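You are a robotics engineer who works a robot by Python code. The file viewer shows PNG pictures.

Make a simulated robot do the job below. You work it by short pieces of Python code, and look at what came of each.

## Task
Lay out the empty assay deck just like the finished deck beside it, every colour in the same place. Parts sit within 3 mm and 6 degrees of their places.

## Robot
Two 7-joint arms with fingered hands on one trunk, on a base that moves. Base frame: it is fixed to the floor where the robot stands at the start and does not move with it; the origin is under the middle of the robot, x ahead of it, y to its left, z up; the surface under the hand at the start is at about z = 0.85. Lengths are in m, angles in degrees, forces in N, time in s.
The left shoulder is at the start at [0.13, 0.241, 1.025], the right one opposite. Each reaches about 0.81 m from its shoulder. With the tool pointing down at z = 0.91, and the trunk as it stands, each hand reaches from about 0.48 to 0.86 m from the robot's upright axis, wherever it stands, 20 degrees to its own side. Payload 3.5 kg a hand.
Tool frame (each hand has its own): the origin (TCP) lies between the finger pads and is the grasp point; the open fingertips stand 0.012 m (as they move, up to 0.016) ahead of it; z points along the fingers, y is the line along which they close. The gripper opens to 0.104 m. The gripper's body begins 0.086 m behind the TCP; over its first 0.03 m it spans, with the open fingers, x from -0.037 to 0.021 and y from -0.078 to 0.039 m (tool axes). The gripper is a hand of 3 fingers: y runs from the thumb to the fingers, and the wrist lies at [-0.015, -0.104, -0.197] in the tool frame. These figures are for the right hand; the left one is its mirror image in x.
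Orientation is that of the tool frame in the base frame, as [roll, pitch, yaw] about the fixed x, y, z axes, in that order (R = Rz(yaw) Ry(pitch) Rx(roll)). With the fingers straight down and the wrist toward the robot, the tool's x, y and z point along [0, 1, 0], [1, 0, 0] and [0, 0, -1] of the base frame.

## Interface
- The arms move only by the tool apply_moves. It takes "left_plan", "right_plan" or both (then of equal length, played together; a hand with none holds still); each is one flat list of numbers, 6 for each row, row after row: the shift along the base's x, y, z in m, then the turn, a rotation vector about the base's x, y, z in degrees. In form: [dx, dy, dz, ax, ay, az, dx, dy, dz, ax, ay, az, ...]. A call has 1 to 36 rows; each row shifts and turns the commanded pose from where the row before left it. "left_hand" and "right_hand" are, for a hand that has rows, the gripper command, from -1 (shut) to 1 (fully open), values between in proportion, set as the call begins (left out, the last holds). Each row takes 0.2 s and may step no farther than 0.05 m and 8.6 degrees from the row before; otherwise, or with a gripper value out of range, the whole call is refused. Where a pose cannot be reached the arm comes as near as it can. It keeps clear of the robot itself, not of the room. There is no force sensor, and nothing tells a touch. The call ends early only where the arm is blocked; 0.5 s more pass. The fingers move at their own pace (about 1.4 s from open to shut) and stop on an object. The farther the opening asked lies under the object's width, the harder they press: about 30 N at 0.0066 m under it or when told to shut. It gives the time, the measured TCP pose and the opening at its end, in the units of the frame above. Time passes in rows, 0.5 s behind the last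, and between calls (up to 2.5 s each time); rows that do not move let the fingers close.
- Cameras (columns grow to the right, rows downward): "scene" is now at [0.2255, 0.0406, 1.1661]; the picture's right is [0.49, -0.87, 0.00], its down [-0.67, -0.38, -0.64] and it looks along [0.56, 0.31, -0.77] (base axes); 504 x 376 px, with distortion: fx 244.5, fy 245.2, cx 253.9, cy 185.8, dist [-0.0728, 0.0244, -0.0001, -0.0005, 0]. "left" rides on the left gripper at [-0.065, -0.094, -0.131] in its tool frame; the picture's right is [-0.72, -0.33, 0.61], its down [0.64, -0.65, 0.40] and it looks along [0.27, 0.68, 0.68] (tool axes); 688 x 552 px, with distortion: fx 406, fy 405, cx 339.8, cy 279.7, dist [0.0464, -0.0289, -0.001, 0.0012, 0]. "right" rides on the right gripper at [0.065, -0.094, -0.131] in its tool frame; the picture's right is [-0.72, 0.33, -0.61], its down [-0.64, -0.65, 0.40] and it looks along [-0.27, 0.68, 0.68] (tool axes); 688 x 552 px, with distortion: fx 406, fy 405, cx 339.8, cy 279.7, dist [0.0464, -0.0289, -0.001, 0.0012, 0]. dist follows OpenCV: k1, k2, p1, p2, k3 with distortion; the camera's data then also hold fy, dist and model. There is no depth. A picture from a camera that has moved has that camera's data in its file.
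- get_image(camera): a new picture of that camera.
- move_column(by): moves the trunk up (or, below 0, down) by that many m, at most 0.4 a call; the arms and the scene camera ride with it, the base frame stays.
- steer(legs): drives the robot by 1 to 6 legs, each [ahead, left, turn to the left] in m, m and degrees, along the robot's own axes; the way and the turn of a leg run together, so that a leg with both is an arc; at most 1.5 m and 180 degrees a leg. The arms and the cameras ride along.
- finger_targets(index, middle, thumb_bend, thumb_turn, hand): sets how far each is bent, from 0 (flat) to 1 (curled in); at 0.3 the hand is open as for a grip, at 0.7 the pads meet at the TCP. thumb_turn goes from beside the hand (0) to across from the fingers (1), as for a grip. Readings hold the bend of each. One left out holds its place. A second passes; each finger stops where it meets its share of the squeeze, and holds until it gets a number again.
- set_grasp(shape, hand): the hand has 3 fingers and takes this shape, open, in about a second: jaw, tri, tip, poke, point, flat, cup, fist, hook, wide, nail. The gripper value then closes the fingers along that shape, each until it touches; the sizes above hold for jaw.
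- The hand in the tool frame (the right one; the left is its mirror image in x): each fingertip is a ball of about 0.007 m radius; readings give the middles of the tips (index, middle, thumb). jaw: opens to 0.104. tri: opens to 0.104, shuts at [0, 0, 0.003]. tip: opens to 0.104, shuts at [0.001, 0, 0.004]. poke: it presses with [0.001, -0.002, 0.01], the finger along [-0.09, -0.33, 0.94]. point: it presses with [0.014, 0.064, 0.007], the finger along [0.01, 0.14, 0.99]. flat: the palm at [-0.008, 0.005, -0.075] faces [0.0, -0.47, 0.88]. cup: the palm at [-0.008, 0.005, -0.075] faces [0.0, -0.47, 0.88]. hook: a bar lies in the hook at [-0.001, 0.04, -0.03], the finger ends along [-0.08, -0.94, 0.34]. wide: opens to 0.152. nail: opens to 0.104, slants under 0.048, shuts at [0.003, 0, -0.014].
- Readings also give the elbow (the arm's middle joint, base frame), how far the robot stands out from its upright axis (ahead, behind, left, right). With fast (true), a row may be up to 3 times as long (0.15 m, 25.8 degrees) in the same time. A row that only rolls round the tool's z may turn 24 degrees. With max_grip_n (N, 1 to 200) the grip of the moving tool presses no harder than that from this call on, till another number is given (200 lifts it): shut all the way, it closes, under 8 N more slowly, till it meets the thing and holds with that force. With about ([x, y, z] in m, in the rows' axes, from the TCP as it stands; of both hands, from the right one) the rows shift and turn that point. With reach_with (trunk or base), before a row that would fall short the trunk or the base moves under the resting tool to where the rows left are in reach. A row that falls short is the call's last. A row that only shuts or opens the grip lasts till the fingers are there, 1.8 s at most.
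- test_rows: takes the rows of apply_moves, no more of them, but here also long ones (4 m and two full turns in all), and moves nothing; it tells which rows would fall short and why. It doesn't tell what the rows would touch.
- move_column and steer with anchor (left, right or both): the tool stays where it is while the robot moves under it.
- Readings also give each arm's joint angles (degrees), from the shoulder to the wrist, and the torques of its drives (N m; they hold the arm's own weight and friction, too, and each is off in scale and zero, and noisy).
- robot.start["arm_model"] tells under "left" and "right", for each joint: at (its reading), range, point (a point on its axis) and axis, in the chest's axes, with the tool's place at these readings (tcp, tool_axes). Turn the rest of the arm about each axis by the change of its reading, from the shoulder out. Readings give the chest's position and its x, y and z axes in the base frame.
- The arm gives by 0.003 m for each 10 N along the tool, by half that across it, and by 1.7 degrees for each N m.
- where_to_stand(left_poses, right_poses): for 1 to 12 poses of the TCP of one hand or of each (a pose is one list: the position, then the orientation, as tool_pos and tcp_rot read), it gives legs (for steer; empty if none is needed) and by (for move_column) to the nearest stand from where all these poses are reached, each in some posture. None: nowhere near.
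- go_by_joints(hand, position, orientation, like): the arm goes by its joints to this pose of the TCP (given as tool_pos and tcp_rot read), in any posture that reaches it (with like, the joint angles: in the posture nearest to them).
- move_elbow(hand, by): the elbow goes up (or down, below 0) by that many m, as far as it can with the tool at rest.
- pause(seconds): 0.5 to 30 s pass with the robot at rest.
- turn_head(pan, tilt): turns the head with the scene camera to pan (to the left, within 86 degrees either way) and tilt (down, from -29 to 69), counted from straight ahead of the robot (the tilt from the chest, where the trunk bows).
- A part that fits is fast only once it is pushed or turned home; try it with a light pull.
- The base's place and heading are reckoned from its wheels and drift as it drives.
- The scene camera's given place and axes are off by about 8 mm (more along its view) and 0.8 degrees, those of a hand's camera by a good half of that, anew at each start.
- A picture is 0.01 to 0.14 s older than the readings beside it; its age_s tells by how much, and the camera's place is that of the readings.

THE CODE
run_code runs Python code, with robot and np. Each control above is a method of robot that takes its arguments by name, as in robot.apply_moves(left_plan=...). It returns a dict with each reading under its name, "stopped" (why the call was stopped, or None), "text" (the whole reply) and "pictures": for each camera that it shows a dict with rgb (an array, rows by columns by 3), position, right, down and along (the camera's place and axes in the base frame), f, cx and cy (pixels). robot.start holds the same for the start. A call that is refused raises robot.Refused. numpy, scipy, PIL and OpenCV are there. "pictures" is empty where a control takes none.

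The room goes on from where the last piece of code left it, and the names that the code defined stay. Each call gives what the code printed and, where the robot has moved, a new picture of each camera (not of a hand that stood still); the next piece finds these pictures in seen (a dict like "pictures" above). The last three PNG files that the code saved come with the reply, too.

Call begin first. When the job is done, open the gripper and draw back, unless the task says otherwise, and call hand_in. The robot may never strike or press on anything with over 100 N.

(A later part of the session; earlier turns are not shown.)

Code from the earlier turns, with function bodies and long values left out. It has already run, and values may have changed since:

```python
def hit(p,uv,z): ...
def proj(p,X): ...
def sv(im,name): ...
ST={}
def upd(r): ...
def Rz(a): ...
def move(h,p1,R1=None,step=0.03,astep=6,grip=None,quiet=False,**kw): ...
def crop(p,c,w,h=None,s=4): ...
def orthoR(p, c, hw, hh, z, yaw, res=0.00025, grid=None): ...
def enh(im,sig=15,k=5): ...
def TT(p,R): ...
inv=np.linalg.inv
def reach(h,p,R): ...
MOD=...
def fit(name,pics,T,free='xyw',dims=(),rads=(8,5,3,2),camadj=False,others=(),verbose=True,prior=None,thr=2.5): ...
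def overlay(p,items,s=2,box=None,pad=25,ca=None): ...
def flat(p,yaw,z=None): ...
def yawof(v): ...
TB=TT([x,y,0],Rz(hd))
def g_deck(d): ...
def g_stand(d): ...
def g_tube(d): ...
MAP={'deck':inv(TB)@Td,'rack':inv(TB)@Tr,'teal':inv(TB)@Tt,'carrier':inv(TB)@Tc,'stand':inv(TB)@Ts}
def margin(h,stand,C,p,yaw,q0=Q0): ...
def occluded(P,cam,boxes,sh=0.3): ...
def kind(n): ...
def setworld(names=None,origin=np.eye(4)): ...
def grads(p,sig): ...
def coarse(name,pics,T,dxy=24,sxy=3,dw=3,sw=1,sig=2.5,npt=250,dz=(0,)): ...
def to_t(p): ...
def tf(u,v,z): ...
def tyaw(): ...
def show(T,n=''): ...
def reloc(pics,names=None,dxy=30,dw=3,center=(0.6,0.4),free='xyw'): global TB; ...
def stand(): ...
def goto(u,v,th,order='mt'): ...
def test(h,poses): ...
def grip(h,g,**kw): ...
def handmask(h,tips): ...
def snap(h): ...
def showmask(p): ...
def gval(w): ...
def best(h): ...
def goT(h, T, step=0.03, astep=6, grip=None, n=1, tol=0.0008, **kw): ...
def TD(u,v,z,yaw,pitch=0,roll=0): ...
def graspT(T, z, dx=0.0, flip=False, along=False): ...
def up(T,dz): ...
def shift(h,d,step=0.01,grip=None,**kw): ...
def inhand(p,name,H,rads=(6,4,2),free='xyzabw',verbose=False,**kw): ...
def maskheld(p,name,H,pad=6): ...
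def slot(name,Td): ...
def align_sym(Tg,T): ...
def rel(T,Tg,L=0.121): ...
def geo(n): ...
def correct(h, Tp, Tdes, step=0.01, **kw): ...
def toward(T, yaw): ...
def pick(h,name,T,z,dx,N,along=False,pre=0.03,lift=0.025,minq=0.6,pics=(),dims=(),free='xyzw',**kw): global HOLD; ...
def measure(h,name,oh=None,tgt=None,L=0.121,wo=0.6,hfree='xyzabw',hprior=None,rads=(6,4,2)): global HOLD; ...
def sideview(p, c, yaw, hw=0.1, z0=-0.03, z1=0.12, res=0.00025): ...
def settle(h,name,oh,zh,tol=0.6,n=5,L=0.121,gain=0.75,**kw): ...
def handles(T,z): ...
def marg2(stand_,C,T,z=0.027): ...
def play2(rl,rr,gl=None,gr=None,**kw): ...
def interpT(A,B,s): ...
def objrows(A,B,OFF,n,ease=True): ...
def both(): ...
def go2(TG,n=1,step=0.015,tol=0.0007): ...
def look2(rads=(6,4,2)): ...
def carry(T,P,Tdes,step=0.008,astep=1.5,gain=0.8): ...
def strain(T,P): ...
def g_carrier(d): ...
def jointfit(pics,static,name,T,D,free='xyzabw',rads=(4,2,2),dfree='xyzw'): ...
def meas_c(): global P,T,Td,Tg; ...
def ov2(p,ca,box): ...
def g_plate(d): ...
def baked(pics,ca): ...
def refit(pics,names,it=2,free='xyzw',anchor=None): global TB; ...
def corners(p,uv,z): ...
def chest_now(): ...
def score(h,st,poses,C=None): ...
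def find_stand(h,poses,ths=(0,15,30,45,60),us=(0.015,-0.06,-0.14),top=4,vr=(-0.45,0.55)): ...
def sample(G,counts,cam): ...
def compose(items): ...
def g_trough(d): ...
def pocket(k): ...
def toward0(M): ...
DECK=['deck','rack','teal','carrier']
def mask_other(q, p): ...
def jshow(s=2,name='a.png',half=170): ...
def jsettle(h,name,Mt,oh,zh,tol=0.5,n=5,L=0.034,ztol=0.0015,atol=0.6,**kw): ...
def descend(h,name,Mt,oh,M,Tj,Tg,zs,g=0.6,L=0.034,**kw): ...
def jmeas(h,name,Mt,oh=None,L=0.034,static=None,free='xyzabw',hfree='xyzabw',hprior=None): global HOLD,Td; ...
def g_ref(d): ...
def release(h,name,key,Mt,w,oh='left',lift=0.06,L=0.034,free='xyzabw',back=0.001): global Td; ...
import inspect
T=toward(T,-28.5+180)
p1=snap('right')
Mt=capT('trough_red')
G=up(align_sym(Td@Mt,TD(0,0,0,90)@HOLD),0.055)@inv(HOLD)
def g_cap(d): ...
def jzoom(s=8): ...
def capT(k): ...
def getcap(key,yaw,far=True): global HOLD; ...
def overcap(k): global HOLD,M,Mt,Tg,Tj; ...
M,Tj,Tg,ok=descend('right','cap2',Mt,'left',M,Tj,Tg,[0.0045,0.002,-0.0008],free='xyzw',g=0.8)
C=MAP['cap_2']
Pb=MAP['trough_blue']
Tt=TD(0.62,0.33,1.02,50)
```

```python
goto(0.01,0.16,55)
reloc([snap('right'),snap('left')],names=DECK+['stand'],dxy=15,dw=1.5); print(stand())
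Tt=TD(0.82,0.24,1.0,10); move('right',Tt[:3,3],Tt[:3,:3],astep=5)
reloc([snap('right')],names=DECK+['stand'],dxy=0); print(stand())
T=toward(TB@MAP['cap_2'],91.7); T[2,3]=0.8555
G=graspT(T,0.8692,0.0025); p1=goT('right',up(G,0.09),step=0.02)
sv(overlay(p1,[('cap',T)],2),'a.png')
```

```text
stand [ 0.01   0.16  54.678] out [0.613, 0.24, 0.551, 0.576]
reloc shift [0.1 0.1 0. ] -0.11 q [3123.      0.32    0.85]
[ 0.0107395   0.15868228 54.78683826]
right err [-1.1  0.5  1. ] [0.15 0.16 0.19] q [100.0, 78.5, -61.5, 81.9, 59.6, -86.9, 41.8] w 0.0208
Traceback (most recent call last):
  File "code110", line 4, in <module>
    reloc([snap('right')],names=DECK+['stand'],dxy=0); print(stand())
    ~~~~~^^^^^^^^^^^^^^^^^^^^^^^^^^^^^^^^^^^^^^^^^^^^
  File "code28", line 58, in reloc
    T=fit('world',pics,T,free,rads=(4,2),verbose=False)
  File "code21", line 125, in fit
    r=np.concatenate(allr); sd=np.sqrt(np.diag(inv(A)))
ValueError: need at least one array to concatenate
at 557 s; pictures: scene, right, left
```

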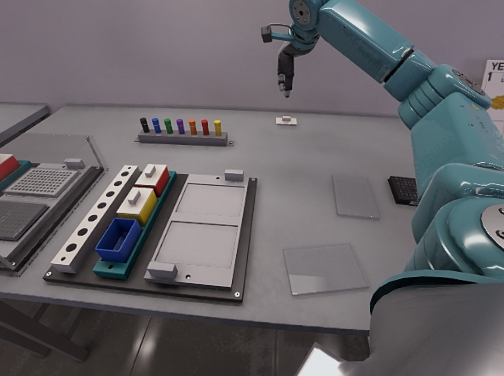

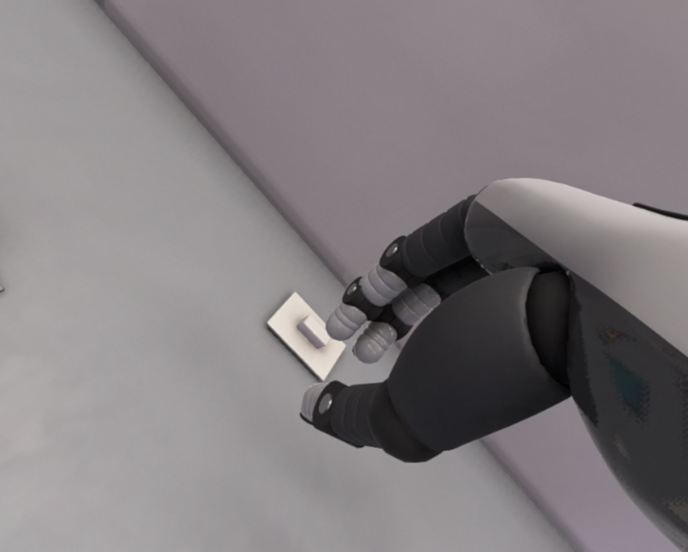

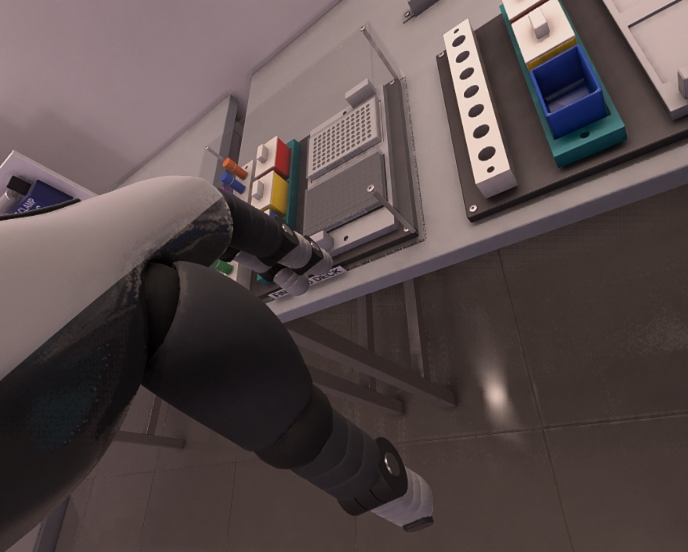

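```python
T=toward(TB@MAP['cap_2'],91.7); T[2,3]=0.8555
G=graspT(T,0.8692,0.0025); p0=snap('right')
T1=fit('cap',[p0],T,'xyw',rads=(8,6,4,2)); print(to_t(T1[:3,3]))
G=graspT(T1,0.8692,0.0025); p1=goT('right',up(G,0.055),step=0.02)
MAP['cap_2']=inv(TB)@T1
pp=getcap('cap_2',1.7,False); print(pp is not None, ST['right_fingertips'])
```

```text
cap n 83 med|r| 0.11 in<0.7 1.00 pos(r) [ 0.5827 -0.7108  0.8555] rpy(r) [ 0.    0.   36.83] sd [0.24 0.24 0.72]
[0.92748292 0.22479545 0.8555    ]
right at [0.9267 0.2268 0.9241] err [-0.6 -0.6 -0.1] [-0.14  0.13 -0.14] q [ 98  62 -62  40  53 -70  30] w 0.0208
cap n 96 med|r| 0.09 in<0.7 0.96 pos(r) [ 0.5826 -0.711   0.8555] rpy(r) [ 0.    0.   36.93] sd [0.57 0.55 0.35]
cap n 96 med|r| 0.08 in<0.7 0.96 pos(r) [ 0.5826 -0.711   0.8557] rpy(r) [ 0.    0.   36.94] sd [0.63 0.56 0.89 0.35]
[[0.006, 0.0182, 0.0041], [-0.011, 0.0175, 0.0037], [0.0001, -0.0187, 0.0029]]
right at [0.9267 0.2273 0.8897] err [-0.7  0.   0.5] [-0.18  0.07 -0.25] q [ 92  62 -62  41  54 -66  33] w 0.0208
cap n 179 med|r| 0.14 in<0.7 0.91 pos(r) [ 0.5825 -0.7105  0.856 ] rpy(r) [ 0.    0.   36.95] sd [0.45 0.39 0.62 0.24]
right at [0.9281 0.2287 0.8775] err [0.8 1.4 0.3] [ 0.05 -0.44  0.24] q [ 94  63 -68  42  58 -63  34] w 0.0208
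right at [0.9274 0.2261 0.8698] err [ 0.6 -1.3  0.5] [ 0.42  0.14 -0.3 ] q [ 92  63 -67  41  58 -62  34] w 0.0208
cap n 48 med|r| 0.15 in<0.7 0.81 pos(r) [ 0.5827 -0.71    0.856 ] rpy(r) [ 0.    0.   36.84] sd [0.2  0.15 0.45]
in tool [-0.8 -0.6 13.8]
0.0031 [[0.006, 0.0112, 0.0043], [-0.0112, 0.0113, 0.0052], [-0.0002, -0.0134, 0.0034]]
 in hand [-0.6 -1.1 13.8] tilt [-0.06 -0.43  0.48] q [56.    0.17  0.91]
 in hand [-0.6 -0.8 12.5] tilt [-1.66 -1.77 -0.17] q [54.    0.14  0.89]
True [[0.0059, 0.0094, 0.0039], [-0.0093, 0.0116, 0.0045], [-0.0002, -0.0121, 0.0031]]
at 564 s; pictures: scene, right, a.png
```

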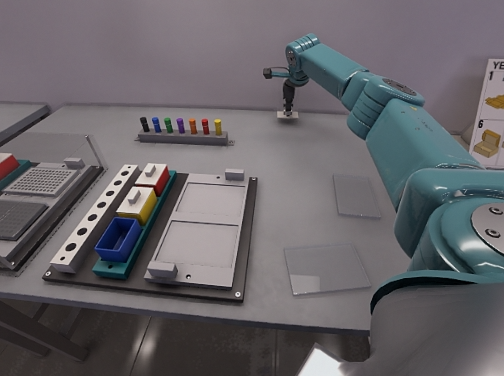

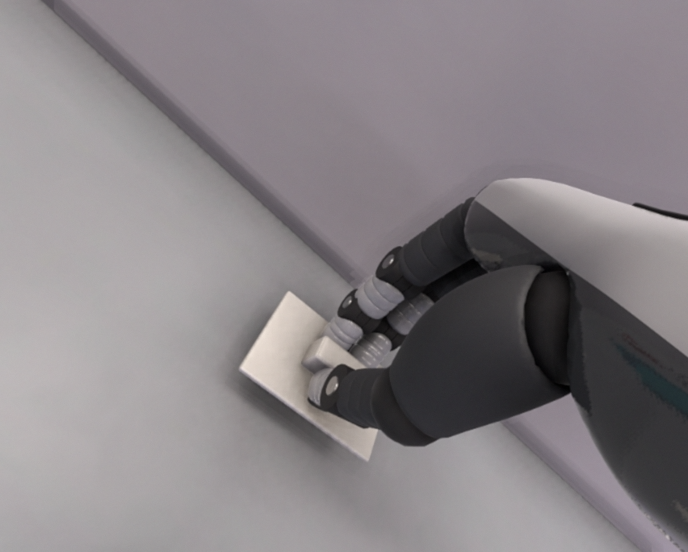

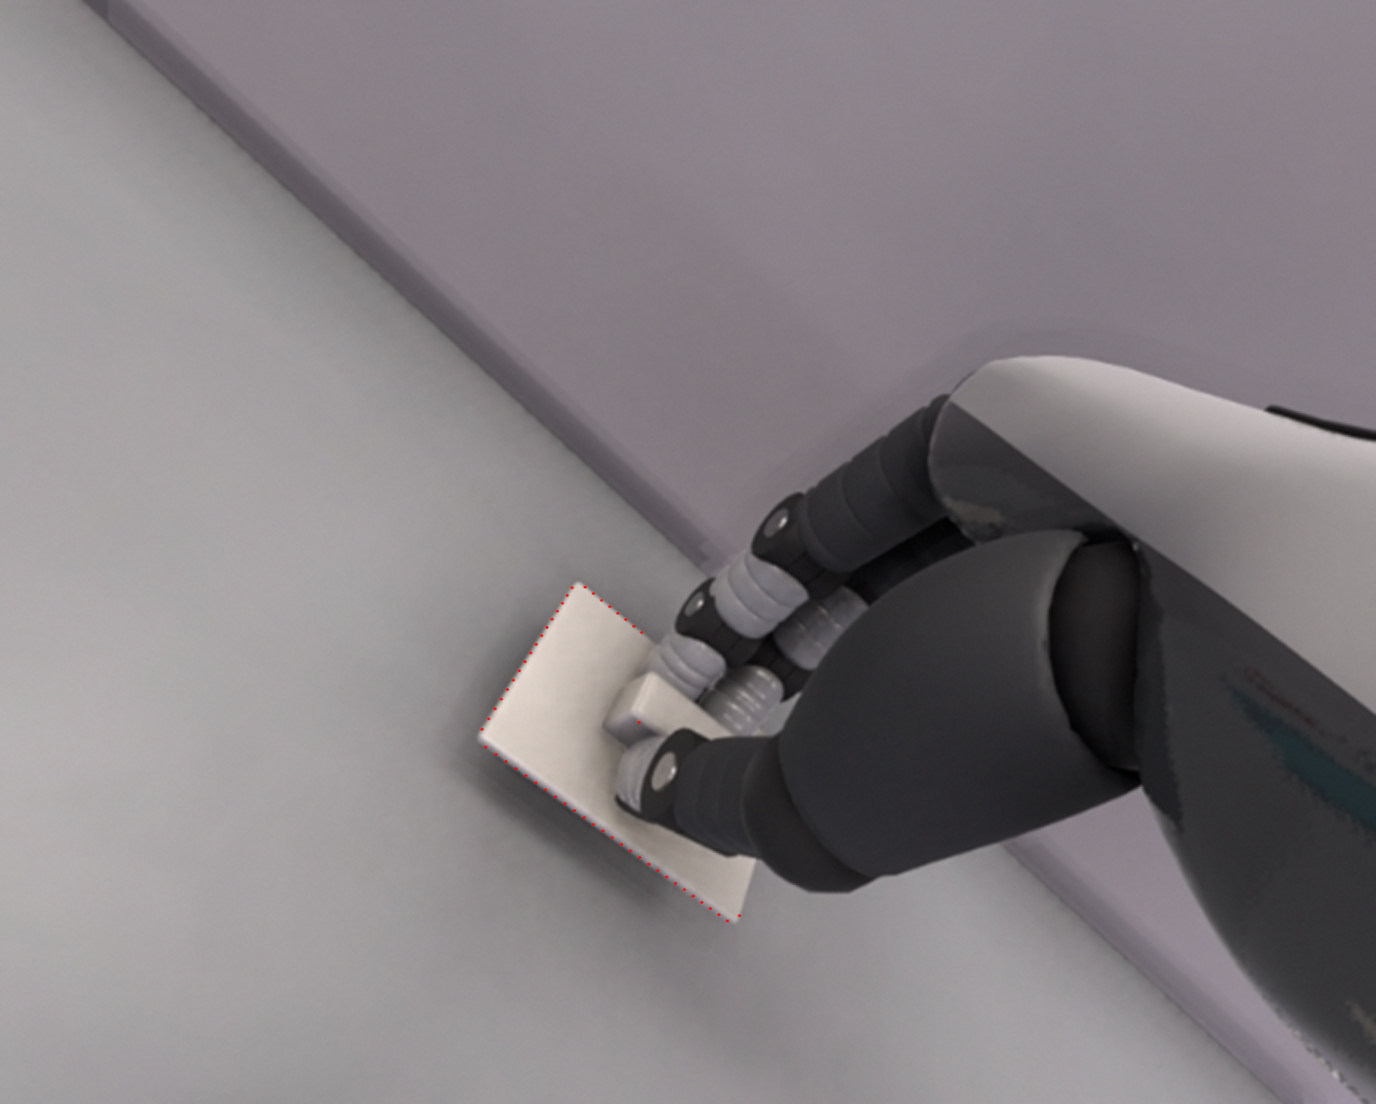

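```python
shift('right',[0,0,0.1],0.02)
Tt=TD(0.66,0.33,0.99,45); move('right',Tt[:3,3],Tt[:3,:3],step=0.025,astep=4)
Tt=TD(0.19,0.60,0.99,-3); print(reach('left',Tt[:3,3],Tt[:3,:3])); move('left',Tt[:3,3],Tt[:3,:3])
Td=TB@MAP['deck']
overcap('trough_blue')
```

```text
right err [-1.4 -0.5  0.7] [-0.11 -0.16 -0.01] q [99.5, 82.5, -61.8, 112.7, 75.0, -82.9, 38.1] w 0.0072
(np.float64(0.0), 22, array([123.,  51., -88., 122.,  99., -62.,  16.]))
left err [-1.6  1.   0.6] [-0.2  -0.02 -0.21] q [127.1, 51.3, -94.9, 121.3, 100.5, -57.6, 14.3] w 0.0981
right err [ 0.9 -0.8  0.3] [ 0.2  -0.13  0.08] q [101.4, 42.5, -66.3, 115.0, 77.5, -81.1, 36.5] w 0.0072
right at [0.3994 0.5177 0.948 ] err [-0.1 -0.8  0.6] [ 0.17 -0.03  0.12] q [ 97  43 -68 117  73 -78  37] w 0.0072
 in hand [-0.7  0.2 12.5] tilt [-1.5  -1.79 -0.14] q [54.    0.15  0.8 ]
 in hand [-0.7  0.2 12.5] tilt [-1.41 -1.8  -0.13] q [54.    0.16  0.83]
[2971.      0.28    0.84] rel mid [ 0.08 -0.61 22.77] ends [ 0.08 -0.47 22.72] [ 0.08 -0.75 22.82] rpy [0.09 0.09 0.24]
 in hand [-0.8  0.2 12.6] tilt [-1.31 -1.82 -0.16] q [54.    0.14  0.93]
[2901.      0.27    0.85] rel mid [-0.4  -0.63 15.12] ends [-0.4  -0.71 15.29] [-0.4  -0.54 14.95] rpy [ 0.24 -0.29 -0.14]
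 in hand [-0.8  0.2 12.6] tilt [-1.2  -1.83 -0.15] q [54.    0.13  0.94]
[2908.      0.28    0.85] rel mid [-0.41 -0.63 15.11] ends [-0.41 -0.72 15.27] [-0.41 -0.54 14.94] rpy [ 0.35 -0.28 -0.15]
 in hand [-0.8  0.2 12.7] tilt [-1.11 -1.86 -0.19] q [54.    0.1   0.98]
[2823.      0.27    0.82] rel mid [ 0.79 -0.26  6.21] ends [ 0.79 -0.27  6.02] [ 0.79 -0.24  6.41] rpy [ 0.41  0.33 -0.03]
 in hand [-0.8  0.2 12.7] tilt [-1.04 -1.86 -0.19] q [54.    0.12  0.98]
[2818.      0.25    0.85] rel mid [ 0.25 -0.13  7.64] ends [ 0.25 -0.13  7.77] [ 0.25 -0.12  7.51] rpy [-0.05 -0.22 -0.01]
at 577 s; pictures: scene, right, left, a.png, b.png
```

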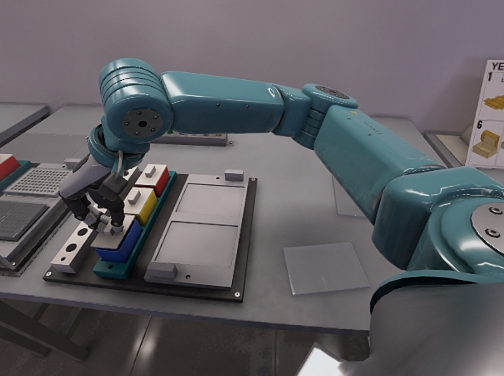

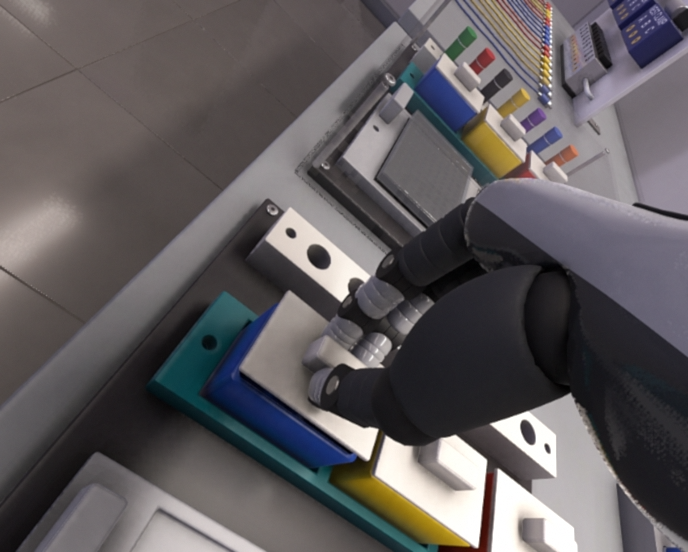

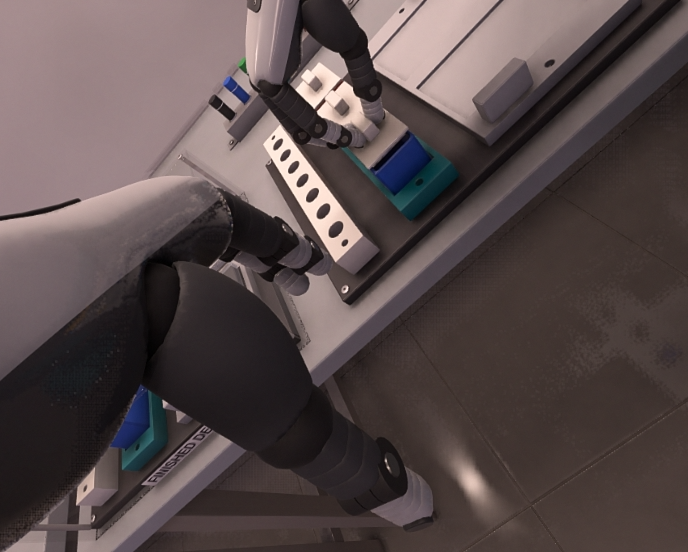

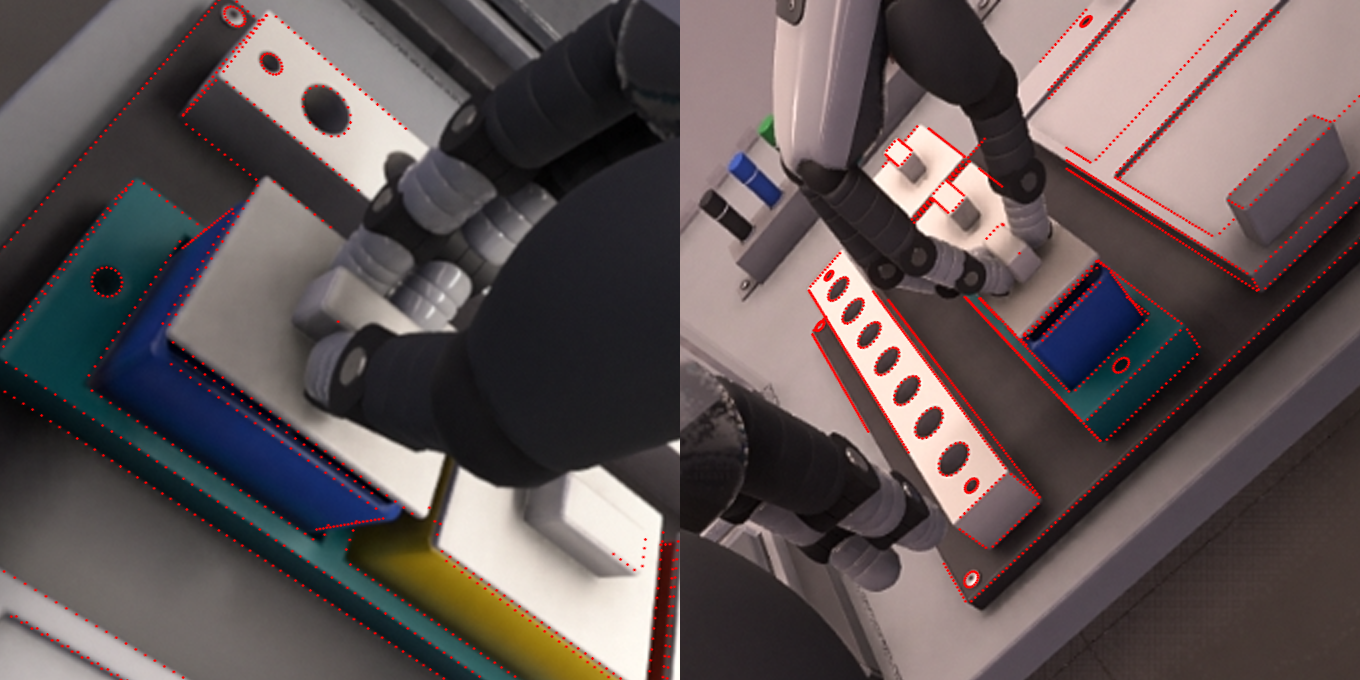

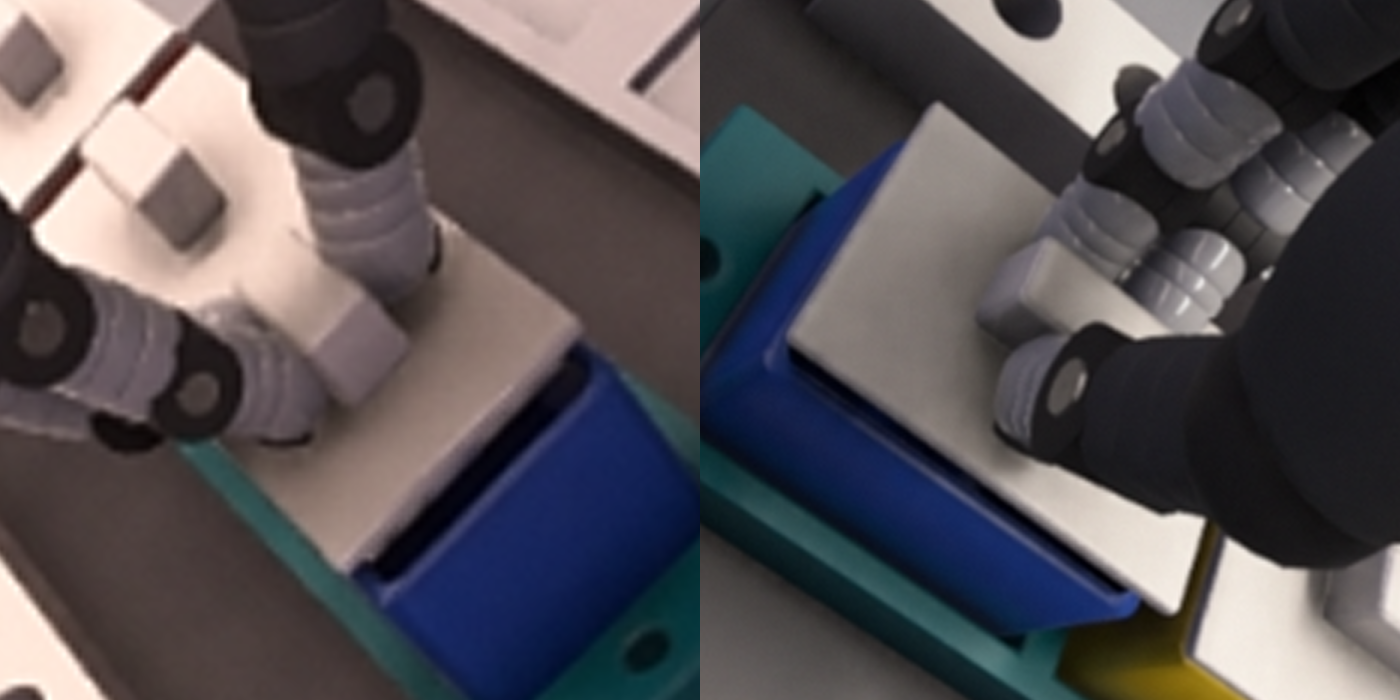

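```python
M,Tj,Tg,ok=descend('right','cap2',Mt,'left',M,Tj,Tg,[0.003,-0.0008],free='xyzw',g=0.6)
print(ok,ST['right_fingertips']); jzoom(6)
```

```text
in hand [-0.8  0.6 12.7] tilt [-0.91 -2.02 -0.47] q [52.    0.31  0.73]
[2860.      0.29    0.83] rel mid [0.   0.09 3.38] ends [0.   0.48 3.4 ] [ 0.01 -0.3   3.36] rpy [ 0.07 -0.03  0.66]
 in hand [-0.7  0.7 12.7] tilt [-0.8  -2.19 -0.76] q [52.    0.46  0.85]
[2783.      0.26    0.84] rel mid [ 0.18 -0.83 -0.3 ] ends [ 0.18 -0.31 -0.38] [ 0.19 -1.34 -0.23] rpy [0.05 0.13 0.86]
True [[0.0059, 0.0094, 0.0039], [-0.0122, 0.0107, 0.0039], [-0.0002, -0.0121, 0.0031]]
at 579 s; pictures: scene, right, b.png
```

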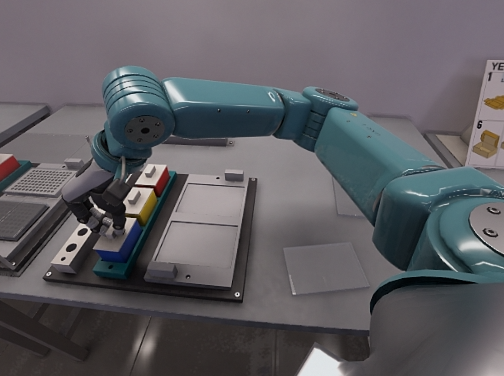

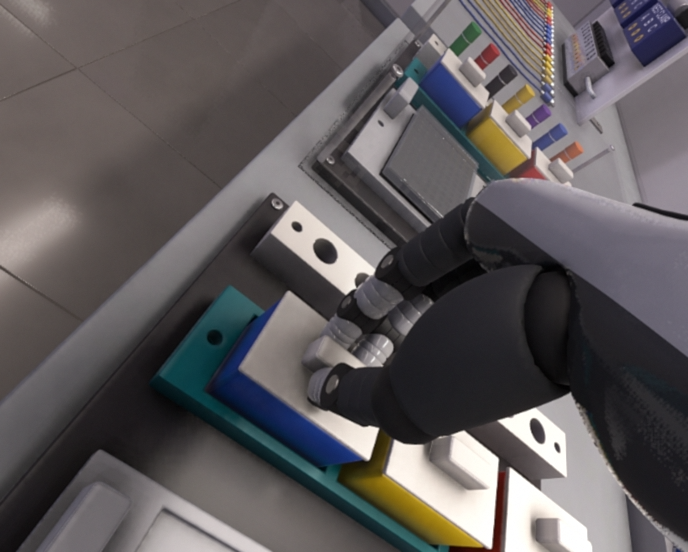

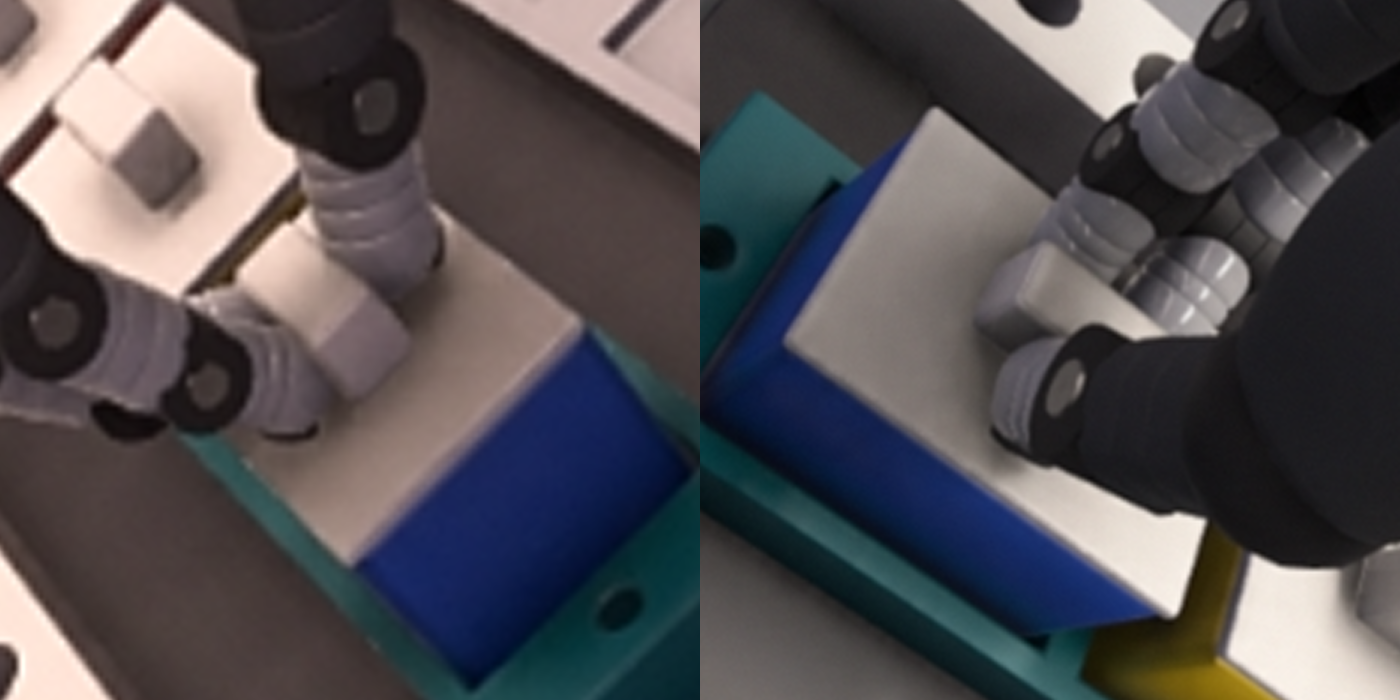

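```python
release('right','cap2','cap2_blue',Mt,0.022,back=0,lift=0.05)
jzoom(6)
Tt=TD(0.50,0.43,0.99,75); move('right',Tt[:3,3],Tt[:3,:3])
Tt=TD(0.53,0.41,0.93,68,0,0); print(reach('right',Tt[:3,3],Tt[:3,:3])); move('right',Tt[:3,3],Tt[:3,:3],step=0.02)
p=snap('right'); sv(crop(p,np.ravel(proj(p,tf(0.476,0.517,0.9))),420,300,3),'a.png')
```

```text
released [3204.      0.25    0.85] rel mid [-0.07 -0.54  0.5 ] ends [-0.07 -0.49  0.43] [-0.07 -0.59  0.58] rpy [2.3  0.12 0.09]
right err [0.6 1.6 0.2] [ 0.29 -0.12  0.09] q [99.7, 64.6, -62.0, 123.3, 78.8, -81.5, 37.4] w 0.0225
(np.float64(0.0), 18, array([ 93.,  72., -67., 126.,  71., -73.,  42.]))
right err [-1.1 -2.5 -0.4] [-0.22 -0.06  0.09] q [90.8, 72.2, -64.9, 126.9, 70.0, -74.2, 41.5] w 0.0225
at 584 s; pictures: scene, right, b.png, a.png
```

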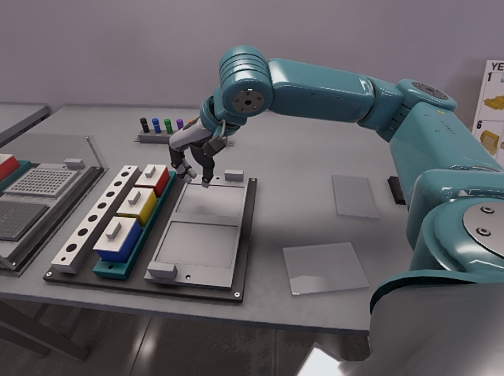

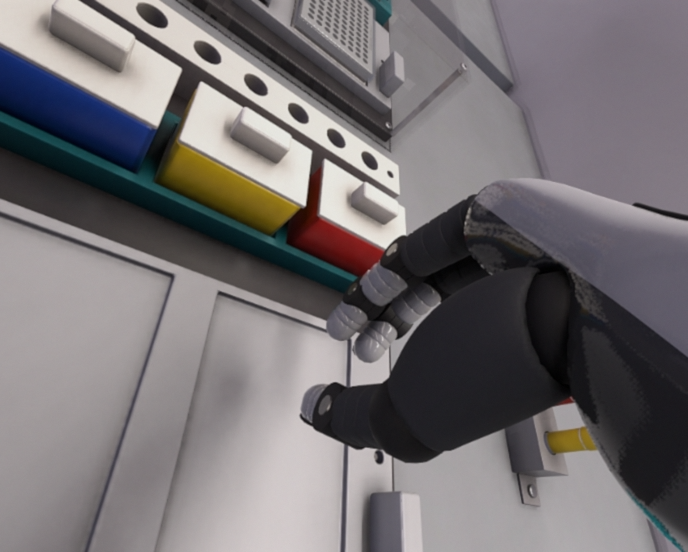

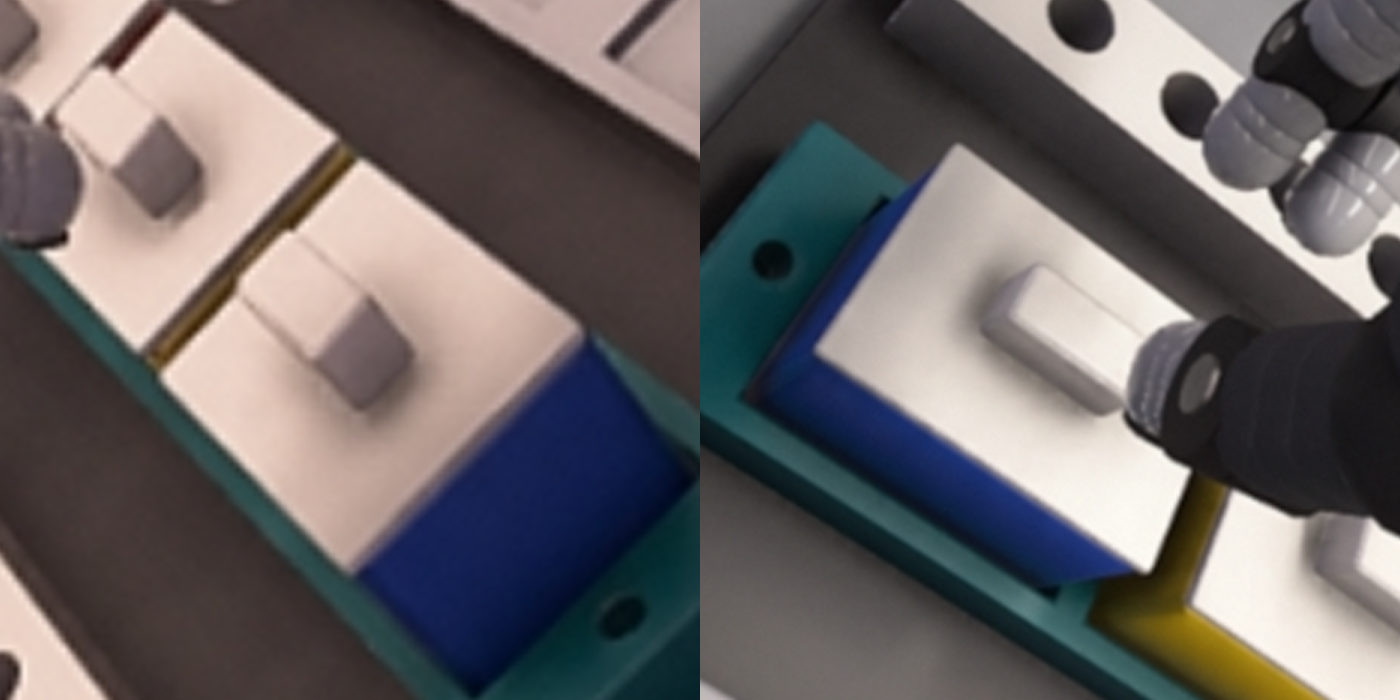

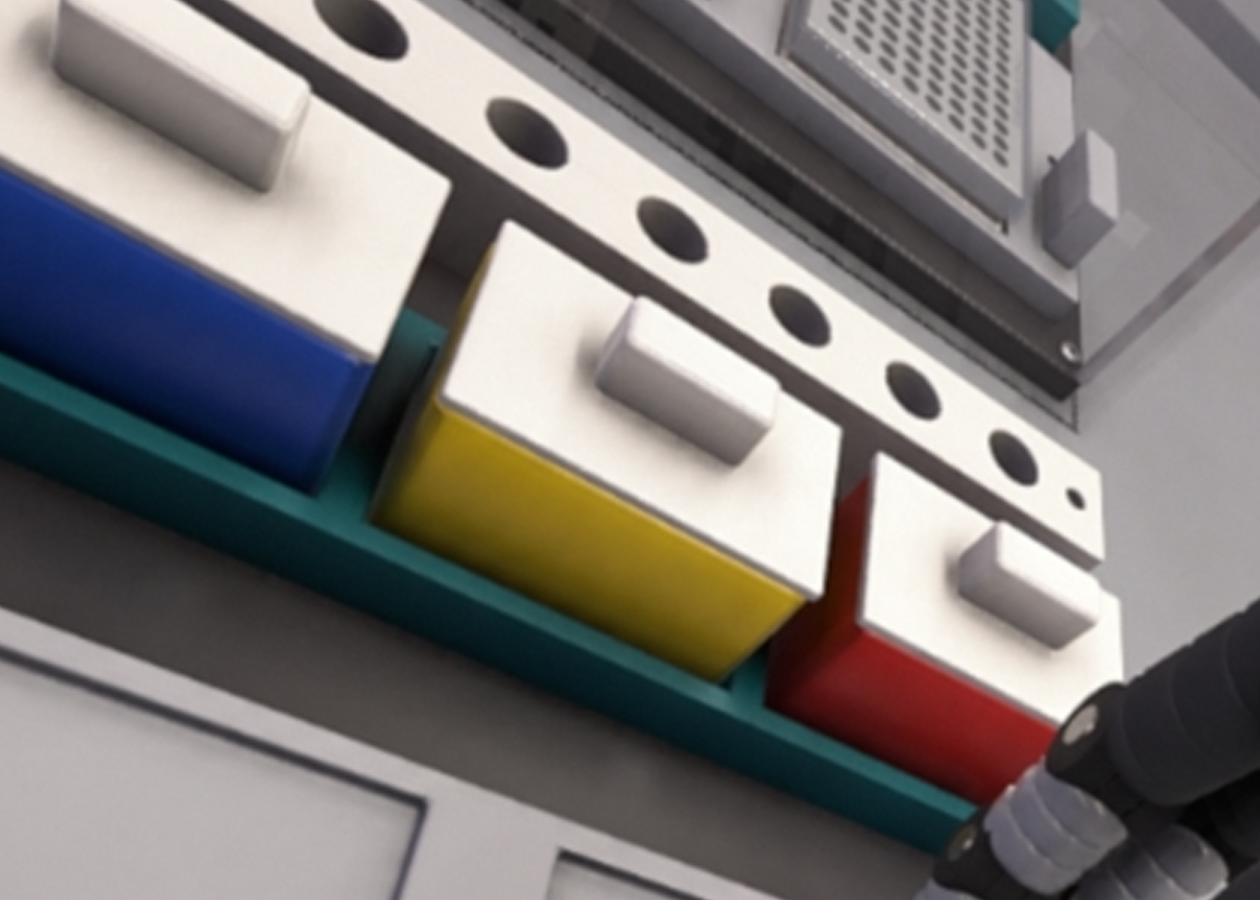

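```python
pl=mask_other(snap('left'),p)
for k in ('red','yellow','blue'):
    N=MAP.pop('cap2_'+k); DECK.remove('cap2_'+k); MAP['cap_'+k]=N
for k in ('red','yellow','blue'):
    Tj,Td=jointfit([p,pl],DECK,'cap',Td@capT('trough_'+k),Td,free='xyzw',rads=(3,2,2)); print(k,end=' '); rel(Tj,Td@capT('trough_'+k),0.034)
    N=MAP['deck']@inv(Td)@Tj; MAP['cap_'+k]=TT(N[:3,3],Rz(yawof(N[:3,0]))); DECK.append('cap_'+k)
shift('right',[0,0,0.08],0.02)
PW=[(0.45,-0.11,0.865,77),(0.45,-0.11,0.95,77)]; PBk=[(0.62,-0.08,0.865,-5),(0.62,-0.08,0.95,-5)]
Pn=[(0.4217,0.3766,0.885,0),(0.4217,0.3766,0.96,0)]; Pf=[(0.5313,0.40,0.885,0),(0.5313,0.40,0.96,0)]
o=find_stand('right',PW+Pf,ths=(-15,0,15,30),us=(0.0,-0.08,-0.16,-0.24),top=6,vr=(-0.3,0.4))
o=find_stand('right',PBk+Pn,ths=(-15,0,15,30),us=(0.0,-0.08,-0.16,-0.24),top=6,vr=(-0.3,0.4))
```

```text
red  rel mid [ 0.39 -1.45 -0.26] ends [ 0.39 -1.23 -0.26] [ 0.39 -1.67 -0.26] rpy [0.   0.   0.37]
yellow  rel mid [-0.26 -0.67 -0.27] ends [-0.26 -0.51 -0.27] [-0.26 -0.83 -0.27] rpy [0.   0.   0.27]
blue  rel mid [-0.28 -0.48 -0.44] ends [-0.28 -0.43 -0.44] [-0.28 -0.53 -0.44] rpy [0.   0.   0.08]
[(28, -0.16, 0.14, 30), (24, -0.16, 0.19, 30), (22, -0.08, 0.24, 15), (22, -0.08, 0.09, 30), (22, -0.16, 0.29, 30), (22, -0.16, 0.24, 30)]
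[(25, -0.24, 0.1, 30), (22, -0.24, 0.15, 30), (20, 0.0, 0.45, -15), (20, -0.08, 0.4, 0), (20, -0.08, 0.35, 0), (20, -0.08, 0.3, 0)]
at 585 s; pictures: scene, right
```

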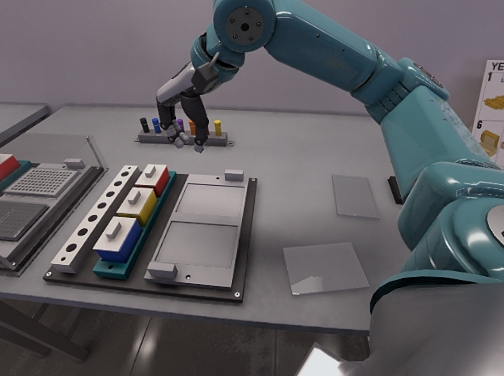

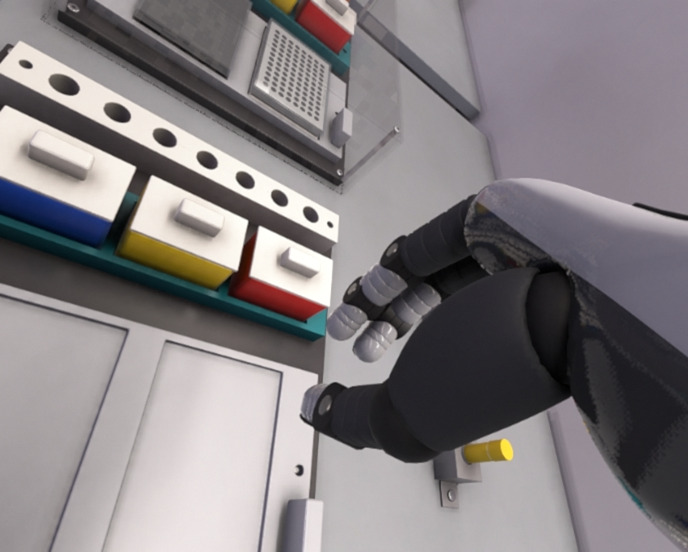

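```python
for st in [(-0.2,0.12,30),(-0.18,0.14,28),(-0.2,0.15,25),(-0.16,0.2,20),(-0.2,0.1,32)]:
    print(st,[round(score('right',st,P)) for P in (PW,Pf,PBk,Pn)])
goto(-0.2,0.12,30)
upd(robot.turn_head(pan=-35,tilt=35))
Tt=TD(0.25,0.48,0.99,-35); print(reach('left',Tt[:3,3],Tt[:3,:3])); move('left',Tt[:3,3],Tt[:3,:3])
reloc([snap('left')],names=DECK+['stand'],dxy=24,dw=2.25); print(stand())
Tt=TD(0.58,-0.10,0.96,-5); print(reach('right',Tt[:3,3],Tt[:3,:3])); move('right',Tt[:3,3],Tt[:3,:3],grip=1)
pb1=snap('right')
```

```text
(-0.2, 0.12, 30) [35, -1, 39, 20]
(-0.18, 0.14, 28) [36, 13, 39, 19]
(-0.2, 0.15, 25) [29, -1, 41, 21]
(-0.16, 0.2, 20) [28, 22, 40, 19]
(-0.2, 0.1, 32) [37, -1, 38, 20]
stand [-0.195  0.124 29.387] out [0.565, 0.24, 0.521, 0.582]
(np.float64(0.0), 51, array([118.,  38., -89.,  93., 107., -62., -10.]))
left err [0.4 2.4 0. ] [ 0.08  0.18 -0.31] q [118.2, 37.7, -91.3, 91.5, 108.5, -60.8, -11.6] w 0.0981
reloc shift [-7.   2.7  0. ] 0.27 q [1205.      0.5     0.61]
[-0.19032781  0.12416778 29.1152234 ]
(np.float64(0.0), 38, array([ 97.,  76., -67.,  84.,  63., -77.,  40.]))
right err [ 0.5 -1.5 -0.7] [ 0.02 -0.2   0.02] q [92.5, 76.1, -62.5, 83.9, 61.7, -77.5, 39.9] w 0.0967
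at 596 s; pictures: scene, right, left
```

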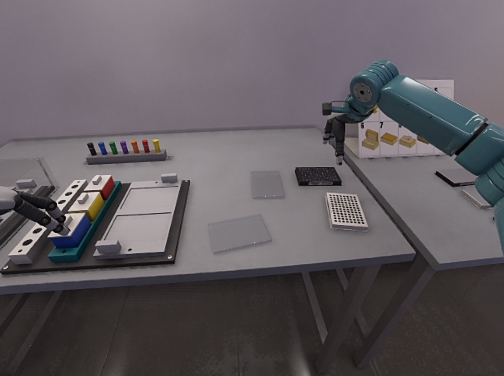

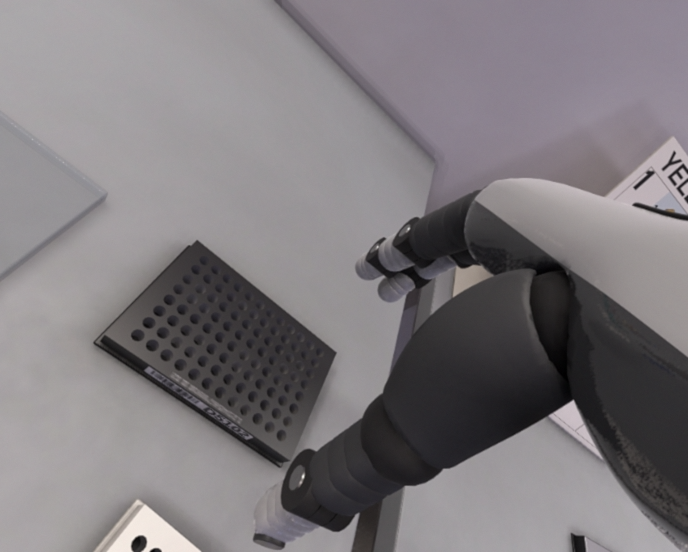

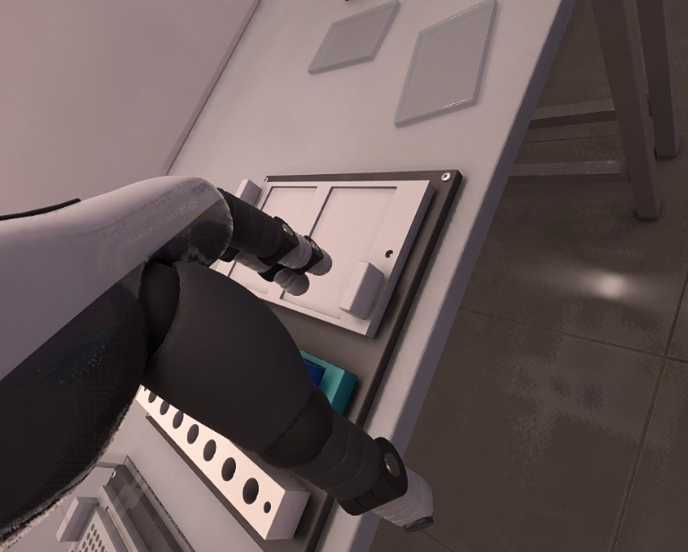

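```python
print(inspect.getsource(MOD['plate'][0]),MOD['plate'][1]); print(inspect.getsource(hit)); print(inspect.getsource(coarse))
cs=np.array([np.ravel(hit(pb1,uv,0.8635)) for uv in [(197,241),(336,352),(284,459),(101,340)]]); print(to_t(cs))
c=cs.mean(0); yw=yawof(cs[0]-cs[1]); print(yw-tyaw())
Tb=TT([c[0],c[1],0.8497],Rz(yw)); Tb=fit('plate',[pb1],Tb,'xyw',rads=(6,4,2,2)); print(to_t(Tb[:3,3]),yawof(Tb[:3,0])-tyaw())
im=orthoR(pb1,Tb[:3,3],0.072,0.052,0.8635,yawof(Tb[:3,0])-90,0.00015)
sv(np.vstack([np.clip(im*2.0,0,255).astype(np.uint8),enh(im,12,8)]),'a.png')
sv(overlay(pb1,[('plate',Tb)],2),'b.png')
```

```text
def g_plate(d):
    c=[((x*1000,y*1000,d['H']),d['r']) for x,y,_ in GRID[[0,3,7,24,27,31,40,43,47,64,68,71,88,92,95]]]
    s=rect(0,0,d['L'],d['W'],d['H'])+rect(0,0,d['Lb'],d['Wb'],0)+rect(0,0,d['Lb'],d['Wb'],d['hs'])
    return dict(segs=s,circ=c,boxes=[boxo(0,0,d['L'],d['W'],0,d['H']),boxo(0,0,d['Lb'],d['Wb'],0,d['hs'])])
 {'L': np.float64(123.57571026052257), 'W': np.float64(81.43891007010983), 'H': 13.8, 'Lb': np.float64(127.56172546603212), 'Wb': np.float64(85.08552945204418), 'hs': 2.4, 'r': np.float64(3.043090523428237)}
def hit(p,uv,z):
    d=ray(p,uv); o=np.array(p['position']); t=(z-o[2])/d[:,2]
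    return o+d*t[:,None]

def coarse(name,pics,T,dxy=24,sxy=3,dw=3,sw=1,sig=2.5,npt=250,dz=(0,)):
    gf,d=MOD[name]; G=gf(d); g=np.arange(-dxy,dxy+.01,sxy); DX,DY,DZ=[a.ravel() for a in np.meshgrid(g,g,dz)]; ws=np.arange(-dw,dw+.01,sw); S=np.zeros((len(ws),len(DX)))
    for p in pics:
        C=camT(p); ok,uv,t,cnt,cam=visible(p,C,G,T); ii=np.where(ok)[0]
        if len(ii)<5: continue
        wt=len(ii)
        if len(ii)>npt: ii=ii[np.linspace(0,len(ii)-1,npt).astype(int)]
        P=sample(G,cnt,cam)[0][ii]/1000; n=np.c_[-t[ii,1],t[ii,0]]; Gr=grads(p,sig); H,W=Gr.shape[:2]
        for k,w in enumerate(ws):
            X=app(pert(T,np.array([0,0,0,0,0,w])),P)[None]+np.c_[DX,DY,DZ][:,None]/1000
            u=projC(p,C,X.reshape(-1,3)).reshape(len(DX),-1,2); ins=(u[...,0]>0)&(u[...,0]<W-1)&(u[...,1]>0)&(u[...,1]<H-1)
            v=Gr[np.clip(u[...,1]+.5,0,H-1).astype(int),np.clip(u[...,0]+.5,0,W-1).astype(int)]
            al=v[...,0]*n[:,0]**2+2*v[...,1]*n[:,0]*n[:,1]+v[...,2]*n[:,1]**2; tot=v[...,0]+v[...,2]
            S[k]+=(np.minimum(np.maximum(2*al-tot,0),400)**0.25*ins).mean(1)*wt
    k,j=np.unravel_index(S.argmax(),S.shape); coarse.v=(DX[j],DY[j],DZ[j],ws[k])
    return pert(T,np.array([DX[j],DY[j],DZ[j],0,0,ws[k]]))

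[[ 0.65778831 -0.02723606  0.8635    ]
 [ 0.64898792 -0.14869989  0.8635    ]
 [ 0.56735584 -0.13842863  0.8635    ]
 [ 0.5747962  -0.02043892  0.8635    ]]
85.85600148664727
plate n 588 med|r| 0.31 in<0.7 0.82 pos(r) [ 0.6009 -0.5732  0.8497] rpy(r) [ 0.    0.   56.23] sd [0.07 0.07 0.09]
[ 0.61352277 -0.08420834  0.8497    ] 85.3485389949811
at 596 s; pictures: a.png, b.png
```

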